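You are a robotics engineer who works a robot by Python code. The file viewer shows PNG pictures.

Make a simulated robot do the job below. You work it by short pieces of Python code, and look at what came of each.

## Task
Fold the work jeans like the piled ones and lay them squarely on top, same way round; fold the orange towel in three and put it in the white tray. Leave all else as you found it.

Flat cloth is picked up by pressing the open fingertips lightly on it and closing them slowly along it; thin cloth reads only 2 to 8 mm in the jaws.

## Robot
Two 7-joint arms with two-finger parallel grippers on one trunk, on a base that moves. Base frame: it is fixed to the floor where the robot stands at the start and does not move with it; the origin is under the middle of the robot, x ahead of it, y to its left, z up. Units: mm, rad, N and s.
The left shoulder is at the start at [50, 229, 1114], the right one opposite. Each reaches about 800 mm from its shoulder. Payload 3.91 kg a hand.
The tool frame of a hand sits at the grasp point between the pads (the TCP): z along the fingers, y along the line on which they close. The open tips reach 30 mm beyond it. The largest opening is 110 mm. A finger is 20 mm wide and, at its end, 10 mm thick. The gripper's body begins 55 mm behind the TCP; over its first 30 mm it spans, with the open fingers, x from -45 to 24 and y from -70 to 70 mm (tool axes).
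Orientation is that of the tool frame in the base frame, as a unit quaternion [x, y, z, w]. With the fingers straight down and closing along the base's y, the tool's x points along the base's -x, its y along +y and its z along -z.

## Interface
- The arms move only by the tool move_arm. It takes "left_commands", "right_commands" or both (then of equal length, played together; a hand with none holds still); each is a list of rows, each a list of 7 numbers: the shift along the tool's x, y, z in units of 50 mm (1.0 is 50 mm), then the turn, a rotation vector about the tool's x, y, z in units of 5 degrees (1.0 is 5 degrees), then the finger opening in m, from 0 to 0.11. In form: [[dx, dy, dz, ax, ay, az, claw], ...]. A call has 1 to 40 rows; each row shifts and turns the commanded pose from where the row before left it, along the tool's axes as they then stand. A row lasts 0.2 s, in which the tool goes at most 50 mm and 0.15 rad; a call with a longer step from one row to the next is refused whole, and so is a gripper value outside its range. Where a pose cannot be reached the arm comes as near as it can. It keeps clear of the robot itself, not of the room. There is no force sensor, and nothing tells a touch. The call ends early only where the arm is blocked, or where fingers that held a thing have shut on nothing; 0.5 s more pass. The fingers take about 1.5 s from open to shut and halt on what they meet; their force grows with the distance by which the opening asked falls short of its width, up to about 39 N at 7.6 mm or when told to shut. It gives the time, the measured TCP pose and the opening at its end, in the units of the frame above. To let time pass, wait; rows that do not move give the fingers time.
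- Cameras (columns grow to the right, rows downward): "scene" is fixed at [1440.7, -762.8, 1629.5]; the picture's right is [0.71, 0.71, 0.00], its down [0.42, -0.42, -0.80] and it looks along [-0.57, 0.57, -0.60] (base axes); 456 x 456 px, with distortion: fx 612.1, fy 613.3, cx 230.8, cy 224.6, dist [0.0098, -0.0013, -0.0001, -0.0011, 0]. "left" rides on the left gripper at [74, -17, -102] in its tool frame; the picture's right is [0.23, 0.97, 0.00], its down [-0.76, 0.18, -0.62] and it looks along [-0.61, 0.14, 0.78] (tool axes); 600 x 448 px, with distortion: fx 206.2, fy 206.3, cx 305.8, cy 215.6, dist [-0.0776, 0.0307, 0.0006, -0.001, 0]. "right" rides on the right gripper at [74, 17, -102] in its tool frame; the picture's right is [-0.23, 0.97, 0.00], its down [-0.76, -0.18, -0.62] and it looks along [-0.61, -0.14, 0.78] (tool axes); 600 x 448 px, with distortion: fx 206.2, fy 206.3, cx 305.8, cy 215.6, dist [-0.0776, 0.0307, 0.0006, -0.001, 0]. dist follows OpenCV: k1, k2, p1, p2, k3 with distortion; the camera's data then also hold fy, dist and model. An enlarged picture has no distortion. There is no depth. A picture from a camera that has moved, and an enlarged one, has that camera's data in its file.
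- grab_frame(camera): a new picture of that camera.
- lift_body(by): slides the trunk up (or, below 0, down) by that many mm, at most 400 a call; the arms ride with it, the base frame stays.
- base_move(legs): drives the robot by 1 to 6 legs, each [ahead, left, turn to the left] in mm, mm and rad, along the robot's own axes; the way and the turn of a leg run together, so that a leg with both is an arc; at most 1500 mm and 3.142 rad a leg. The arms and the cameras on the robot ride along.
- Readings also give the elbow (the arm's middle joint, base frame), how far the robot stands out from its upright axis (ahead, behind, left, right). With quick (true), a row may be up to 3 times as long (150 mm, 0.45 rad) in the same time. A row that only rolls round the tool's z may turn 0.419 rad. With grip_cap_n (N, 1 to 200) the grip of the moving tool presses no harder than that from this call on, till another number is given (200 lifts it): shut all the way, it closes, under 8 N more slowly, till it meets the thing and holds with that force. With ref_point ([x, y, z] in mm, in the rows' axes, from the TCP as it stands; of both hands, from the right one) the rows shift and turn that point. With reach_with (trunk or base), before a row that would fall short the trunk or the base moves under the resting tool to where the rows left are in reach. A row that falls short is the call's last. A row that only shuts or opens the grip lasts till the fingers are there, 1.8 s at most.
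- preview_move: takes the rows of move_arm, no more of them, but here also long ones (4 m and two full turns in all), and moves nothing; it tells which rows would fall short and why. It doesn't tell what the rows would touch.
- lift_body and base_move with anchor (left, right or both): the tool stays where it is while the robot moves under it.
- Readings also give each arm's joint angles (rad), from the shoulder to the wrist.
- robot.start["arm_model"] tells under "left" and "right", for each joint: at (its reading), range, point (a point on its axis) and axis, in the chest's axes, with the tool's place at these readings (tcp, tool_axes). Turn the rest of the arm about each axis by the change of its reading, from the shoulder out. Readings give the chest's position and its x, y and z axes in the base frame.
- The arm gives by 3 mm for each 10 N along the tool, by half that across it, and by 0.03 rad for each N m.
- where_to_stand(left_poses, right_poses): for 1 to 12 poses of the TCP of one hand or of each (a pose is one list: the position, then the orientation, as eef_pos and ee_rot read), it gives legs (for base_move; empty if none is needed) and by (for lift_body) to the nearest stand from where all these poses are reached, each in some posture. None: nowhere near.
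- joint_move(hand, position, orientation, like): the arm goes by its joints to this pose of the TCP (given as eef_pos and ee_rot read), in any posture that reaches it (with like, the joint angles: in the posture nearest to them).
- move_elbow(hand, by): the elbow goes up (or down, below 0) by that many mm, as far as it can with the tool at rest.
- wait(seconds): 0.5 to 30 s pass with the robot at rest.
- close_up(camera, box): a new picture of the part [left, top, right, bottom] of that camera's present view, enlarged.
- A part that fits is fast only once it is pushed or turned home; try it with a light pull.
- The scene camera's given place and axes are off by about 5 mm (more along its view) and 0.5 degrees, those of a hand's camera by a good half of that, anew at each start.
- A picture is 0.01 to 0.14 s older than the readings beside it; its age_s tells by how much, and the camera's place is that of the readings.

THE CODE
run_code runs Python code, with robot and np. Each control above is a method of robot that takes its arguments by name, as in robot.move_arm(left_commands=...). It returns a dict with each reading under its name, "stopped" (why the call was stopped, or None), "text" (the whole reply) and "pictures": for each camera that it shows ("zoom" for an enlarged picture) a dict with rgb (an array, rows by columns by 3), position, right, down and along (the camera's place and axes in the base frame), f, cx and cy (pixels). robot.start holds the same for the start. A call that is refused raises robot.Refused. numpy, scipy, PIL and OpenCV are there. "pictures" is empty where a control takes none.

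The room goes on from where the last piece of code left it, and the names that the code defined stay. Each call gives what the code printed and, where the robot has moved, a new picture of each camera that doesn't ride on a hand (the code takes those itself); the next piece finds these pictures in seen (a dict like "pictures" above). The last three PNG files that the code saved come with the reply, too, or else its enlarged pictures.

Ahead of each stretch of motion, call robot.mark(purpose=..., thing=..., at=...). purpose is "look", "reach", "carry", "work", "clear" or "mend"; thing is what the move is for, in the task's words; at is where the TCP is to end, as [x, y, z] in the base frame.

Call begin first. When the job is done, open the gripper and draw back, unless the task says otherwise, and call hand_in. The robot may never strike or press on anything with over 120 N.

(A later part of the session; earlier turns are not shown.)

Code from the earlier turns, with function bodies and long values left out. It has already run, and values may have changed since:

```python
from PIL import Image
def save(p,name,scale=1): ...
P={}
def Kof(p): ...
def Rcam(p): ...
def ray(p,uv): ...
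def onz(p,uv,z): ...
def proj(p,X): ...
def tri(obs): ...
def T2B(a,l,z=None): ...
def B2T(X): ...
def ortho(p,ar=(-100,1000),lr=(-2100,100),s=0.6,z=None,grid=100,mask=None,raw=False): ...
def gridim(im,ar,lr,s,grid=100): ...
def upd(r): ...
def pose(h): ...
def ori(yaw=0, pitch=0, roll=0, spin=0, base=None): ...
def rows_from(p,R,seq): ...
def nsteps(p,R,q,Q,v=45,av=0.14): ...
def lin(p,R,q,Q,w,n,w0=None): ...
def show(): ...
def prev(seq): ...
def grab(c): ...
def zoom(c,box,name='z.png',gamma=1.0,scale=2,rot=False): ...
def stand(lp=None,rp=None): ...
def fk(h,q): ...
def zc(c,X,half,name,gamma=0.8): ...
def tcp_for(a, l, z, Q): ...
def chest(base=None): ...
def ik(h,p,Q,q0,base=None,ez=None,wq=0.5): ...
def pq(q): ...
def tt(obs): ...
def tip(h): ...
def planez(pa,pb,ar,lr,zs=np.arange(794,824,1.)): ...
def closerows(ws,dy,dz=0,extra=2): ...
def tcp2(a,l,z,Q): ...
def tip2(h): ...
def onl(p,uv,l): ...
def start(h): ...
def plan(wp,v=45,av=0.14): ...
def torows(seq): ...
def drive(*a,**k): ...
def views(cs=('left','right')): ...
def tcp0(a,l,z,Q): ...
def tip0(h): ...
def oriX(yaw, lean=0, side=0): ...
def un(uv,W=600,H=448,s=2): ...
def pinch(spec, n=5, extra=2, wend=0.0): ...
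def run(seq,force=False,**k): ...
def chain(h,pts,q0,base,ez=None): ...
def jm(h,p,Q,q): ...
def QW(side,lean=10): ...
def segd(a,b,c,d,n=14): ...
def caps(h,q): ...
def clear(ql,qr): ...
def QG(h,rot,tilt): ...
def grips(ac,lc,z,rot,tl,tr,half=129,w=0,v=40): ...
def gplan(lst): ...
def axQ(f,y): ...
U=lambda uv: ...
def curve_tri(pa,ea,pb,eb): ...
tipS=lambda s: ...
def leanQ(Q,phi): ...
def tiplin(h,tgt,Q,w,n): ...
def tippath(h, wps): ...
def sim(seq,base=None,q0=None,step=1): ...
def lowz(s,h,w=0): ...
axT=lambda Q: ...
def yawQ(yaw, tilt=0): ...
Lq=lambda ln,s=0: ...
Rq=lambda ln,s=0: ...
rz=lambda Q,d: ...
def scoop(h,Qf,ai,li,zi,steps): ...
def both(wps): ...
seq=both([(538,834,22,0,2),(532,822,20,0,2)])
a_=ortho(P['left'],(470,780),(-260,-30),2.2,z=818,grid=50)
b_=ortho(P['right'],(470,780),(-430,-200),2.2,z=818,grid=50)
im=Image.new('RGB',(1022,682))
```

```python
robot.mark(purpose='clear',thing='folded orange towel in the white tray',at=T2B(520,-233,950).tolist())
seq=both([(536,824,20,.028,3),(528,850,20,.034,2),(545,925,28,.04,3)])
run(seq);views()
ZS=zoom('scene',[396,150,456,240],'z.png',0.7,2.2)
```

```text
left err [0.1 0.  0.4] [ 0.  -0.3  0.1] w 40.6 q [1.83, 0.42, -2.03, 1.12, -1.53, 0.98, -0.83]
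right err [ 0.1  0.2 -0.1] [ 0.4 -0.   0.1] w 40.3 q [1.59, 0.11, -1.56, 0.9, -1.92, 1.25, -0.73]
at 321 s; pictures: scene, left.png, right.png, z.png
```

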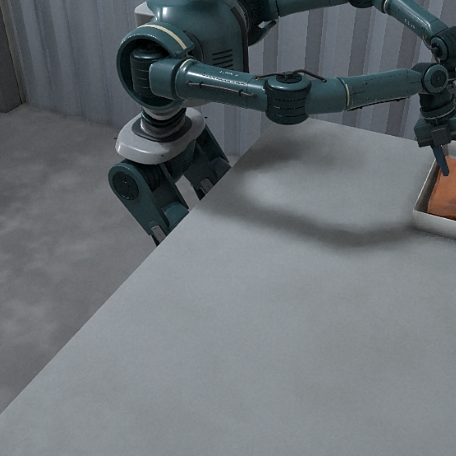

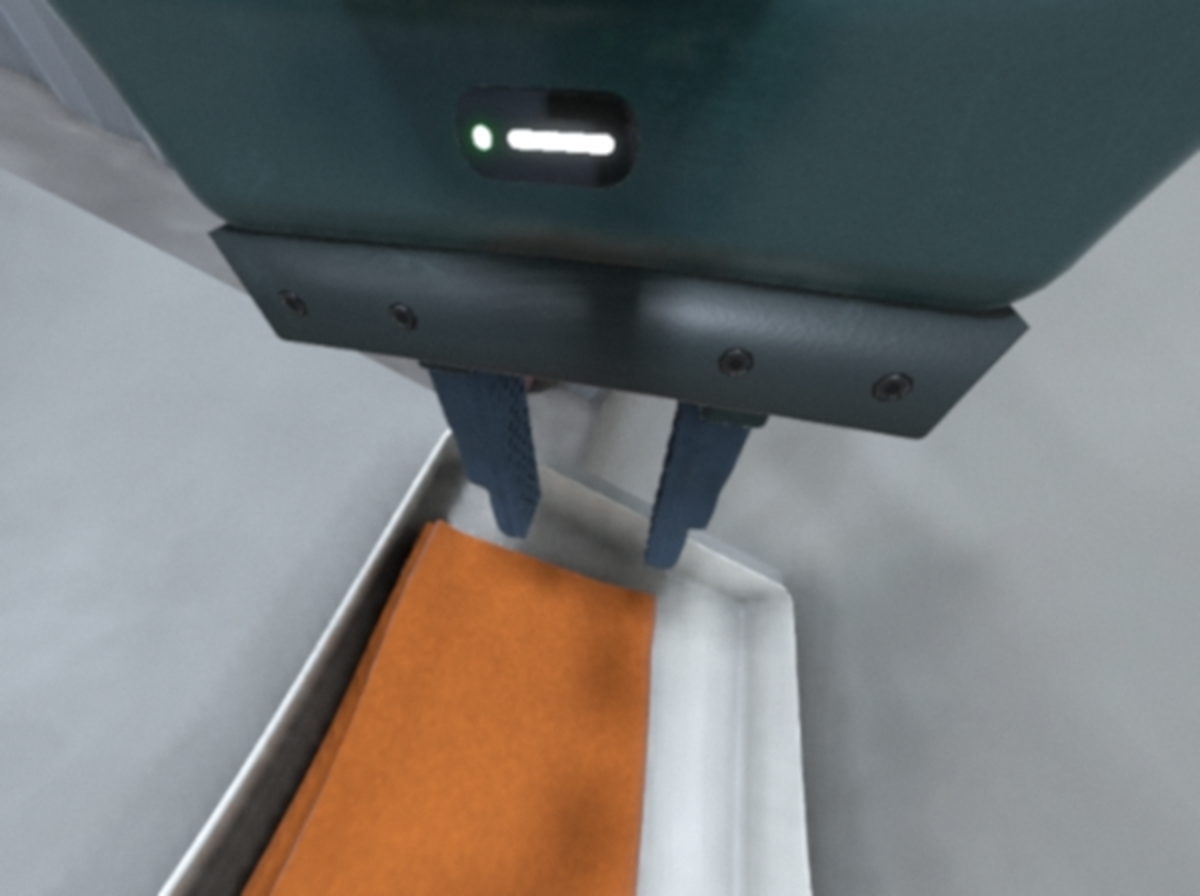

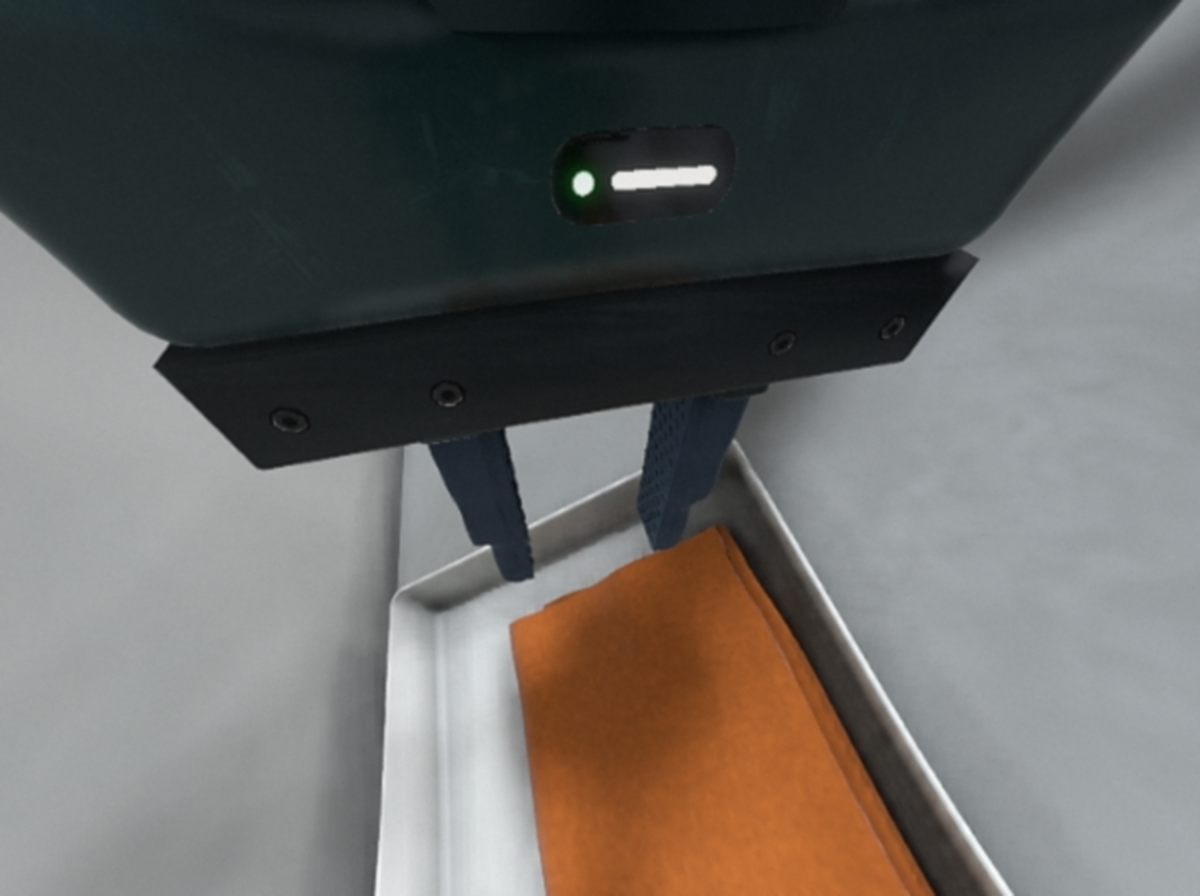

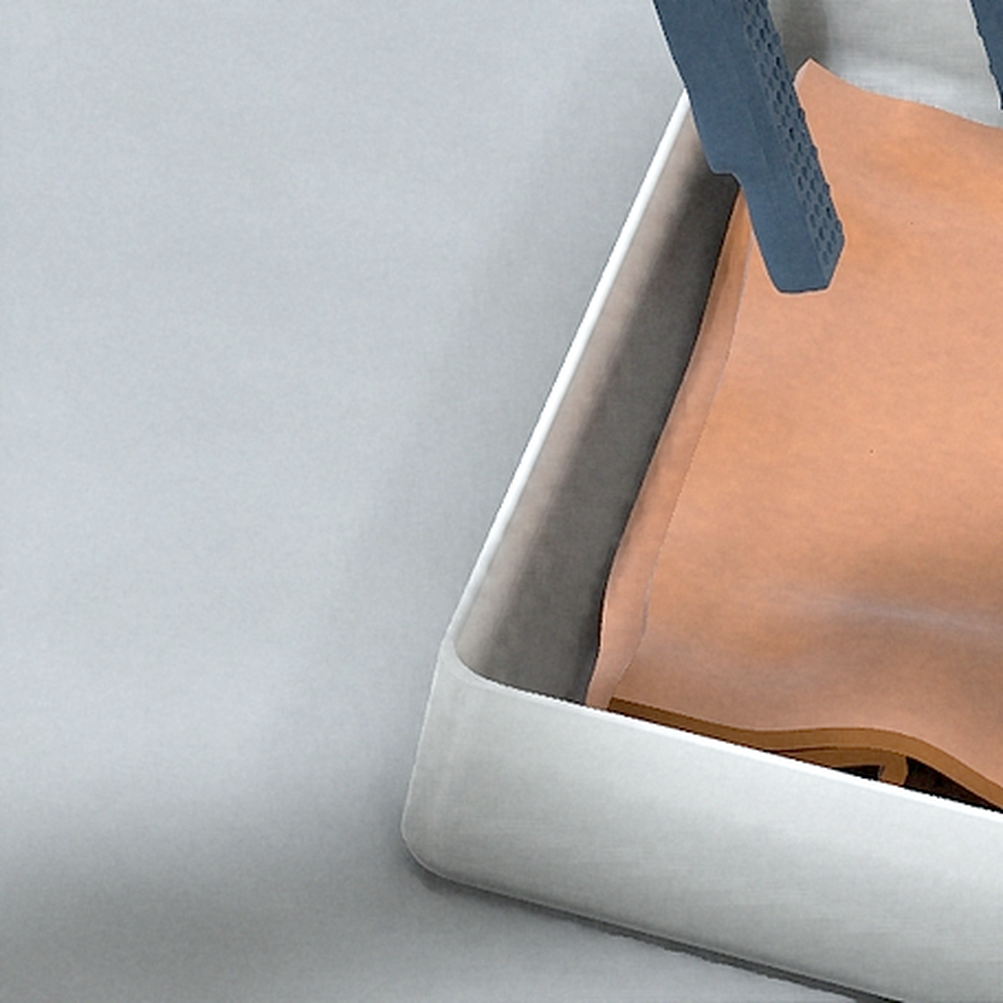

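```python
ZS=zoom('scene',[426,198,456,228],'z.png',0.6,2)
ZR=zoom('right',[190,40,400,220],'z2.png',1.0,2,rot=True)
a_=ortho(P['left'],(470,780),(-260,-30),2.2,z=818,grid=50);b_=ortho(P['right'],(470,780),(-430,-200),2.2,z=818,grid=50)
im=Image.new('RGB',(1022,682));im.paste(a_,(0,0));im.paste(b_,(516,0));im.save('o.png')
```

```text
at 321 s; pictures: z.png, z2.png, o.png
```

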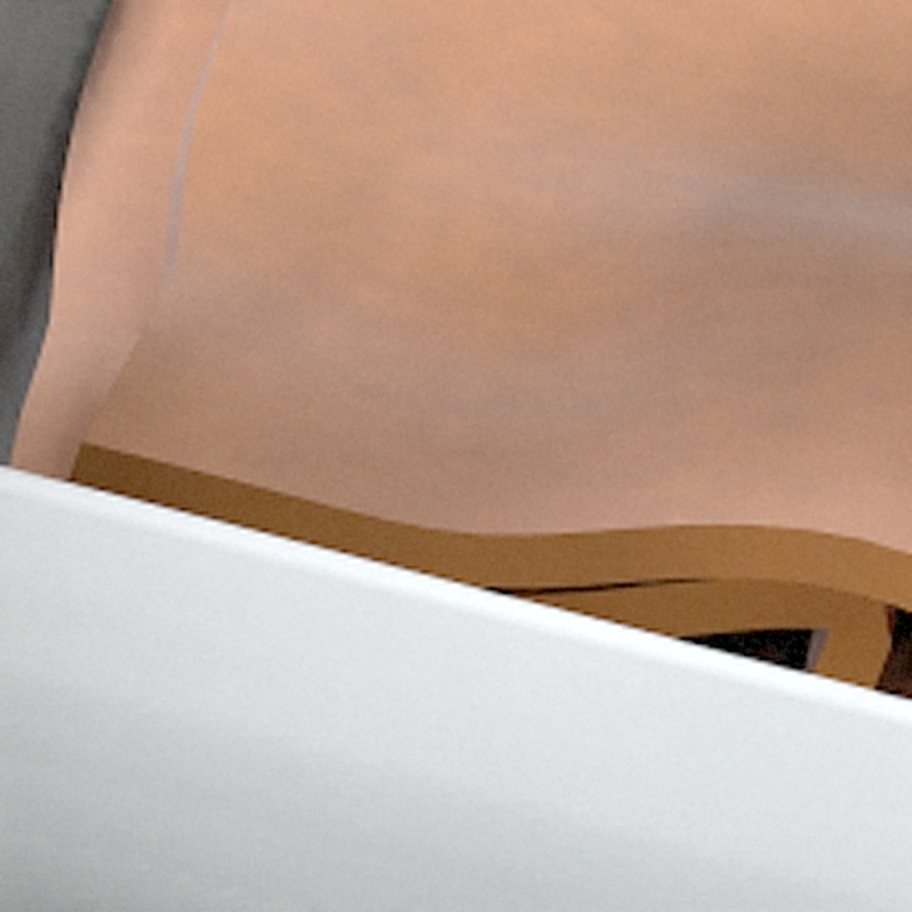

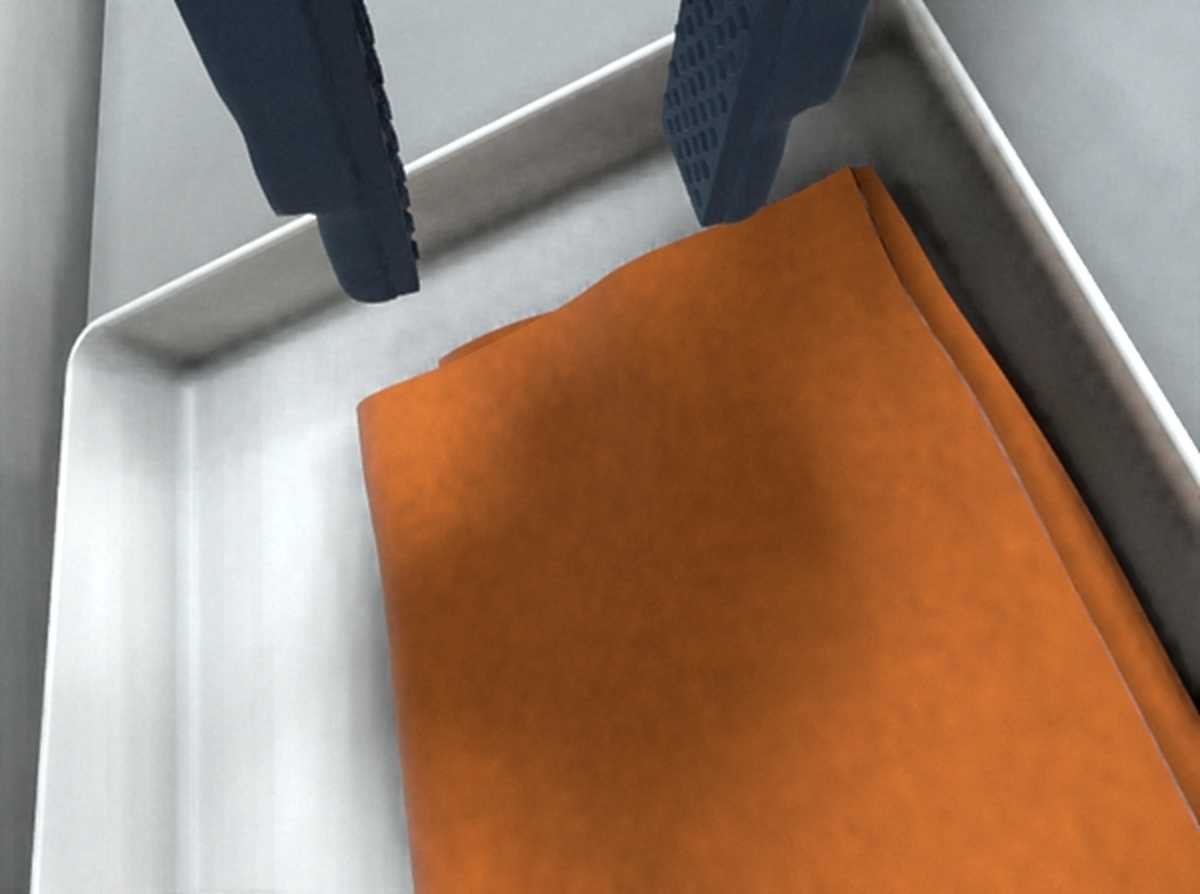

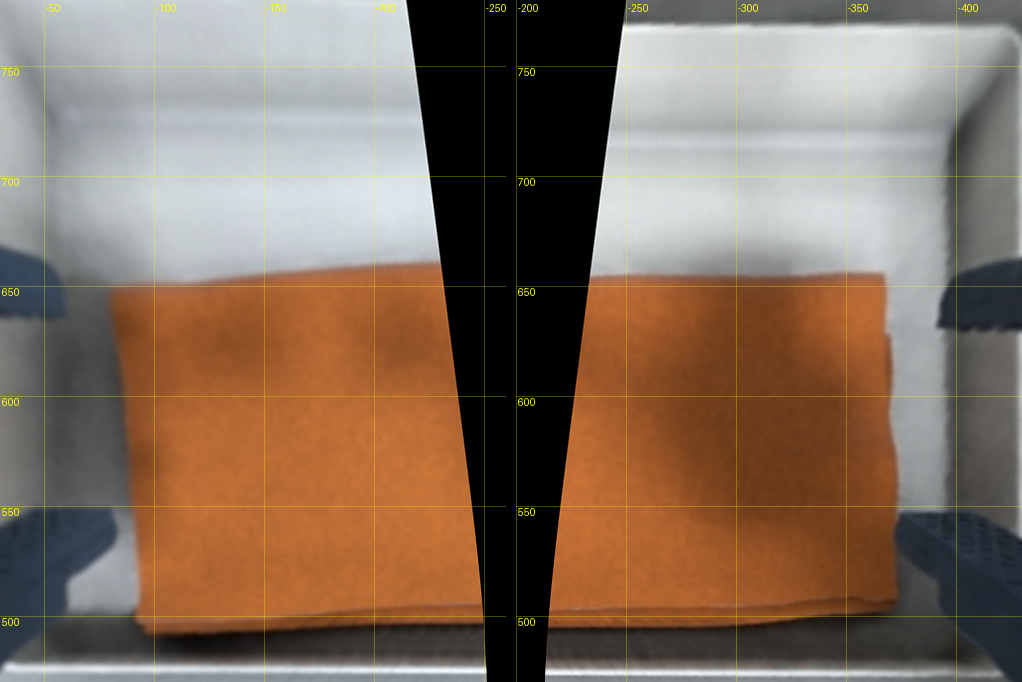

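```python
robot.mark(purpose='clear',thing='folded orange towel in the white tray',at=T2B(300,-300,1050).tolist())
seq={'left':tippath('left',[((310,-120,1030),Lq(25),.06,7)]),'right':tippath('right',[((310,-480,1030),Rq(25),.06,7)])}
run(seq);upd(robot.wait(seconds=1));views()
a_=ortho(P['left'],(440,800),(-440,0),1.6,z=818,grid=50);a_.save('o.png')
ZS=zoom('scene',[376,120,456,250],'z.png',0.8,2)
```

```text
left err [ 0.1 -0.4  0.9] [ 0. -0.  0.] w 59.4 q [2.32, 0.83, -2.01, 2.11, -1.5, 1.29, -0.35]
right err [ 0.5  0.3 -0.1] [ 0.1  0.2 -0.1] w 60.3 q [1.82, 0.87, -1.43, 2.1, -1.68, 1.62, -0.35]
at 325 s; pictures: scene, right.png, o.png, z.png
```

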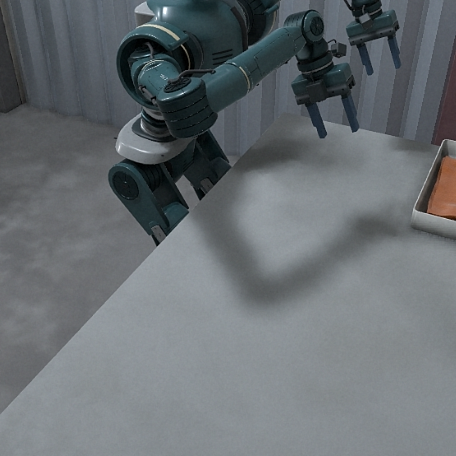

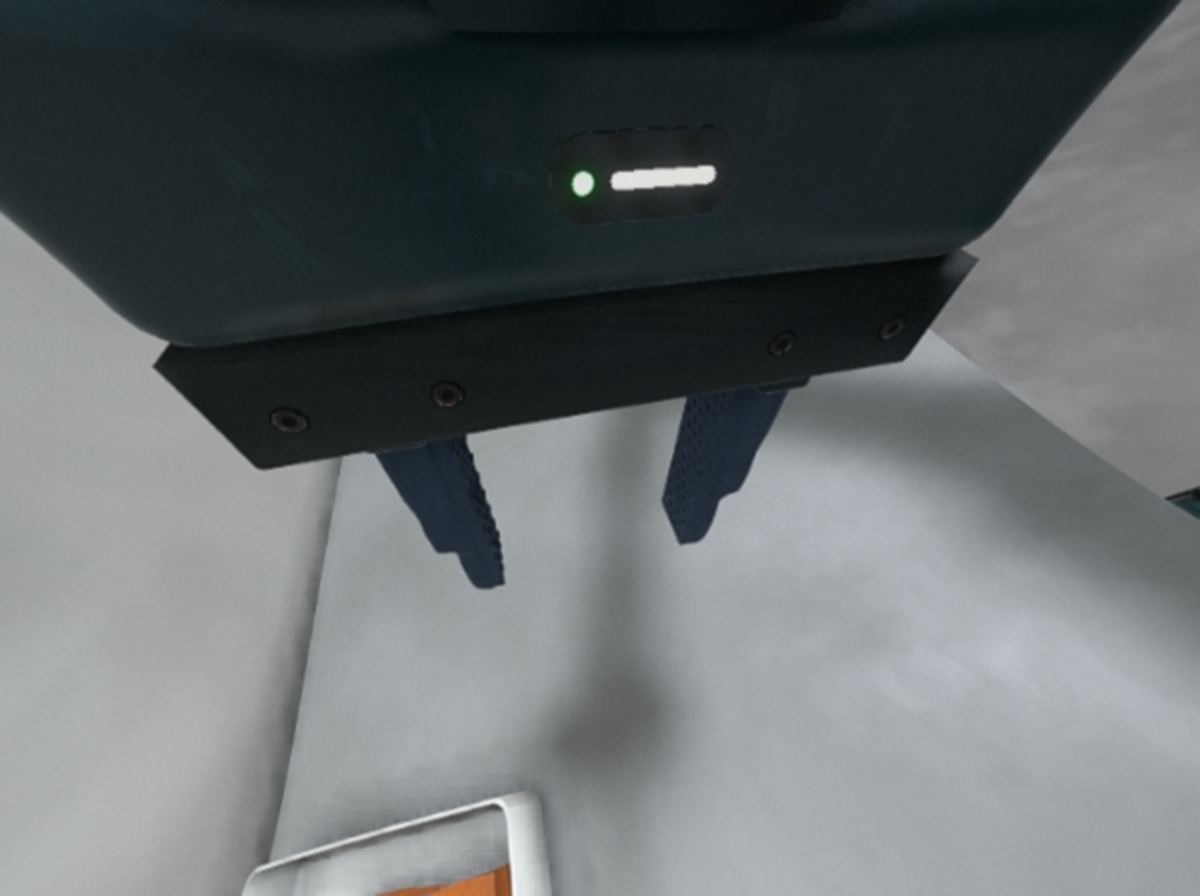

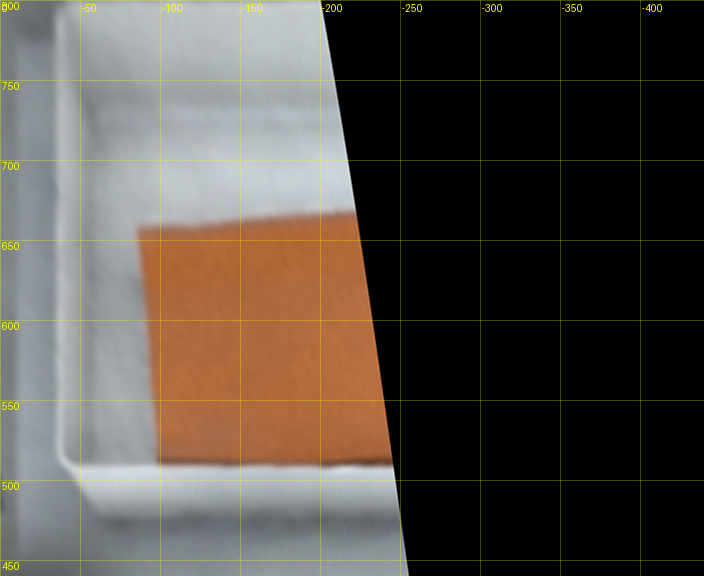

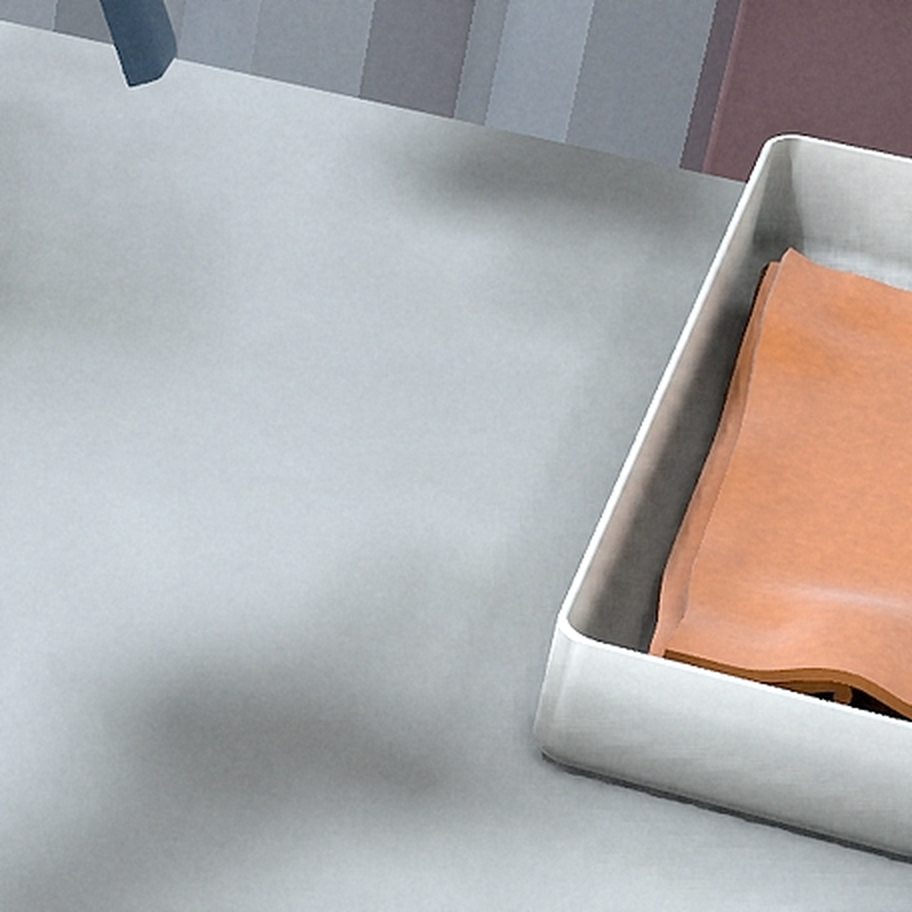

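Request:
hand_in()

```text
Handed in.
```

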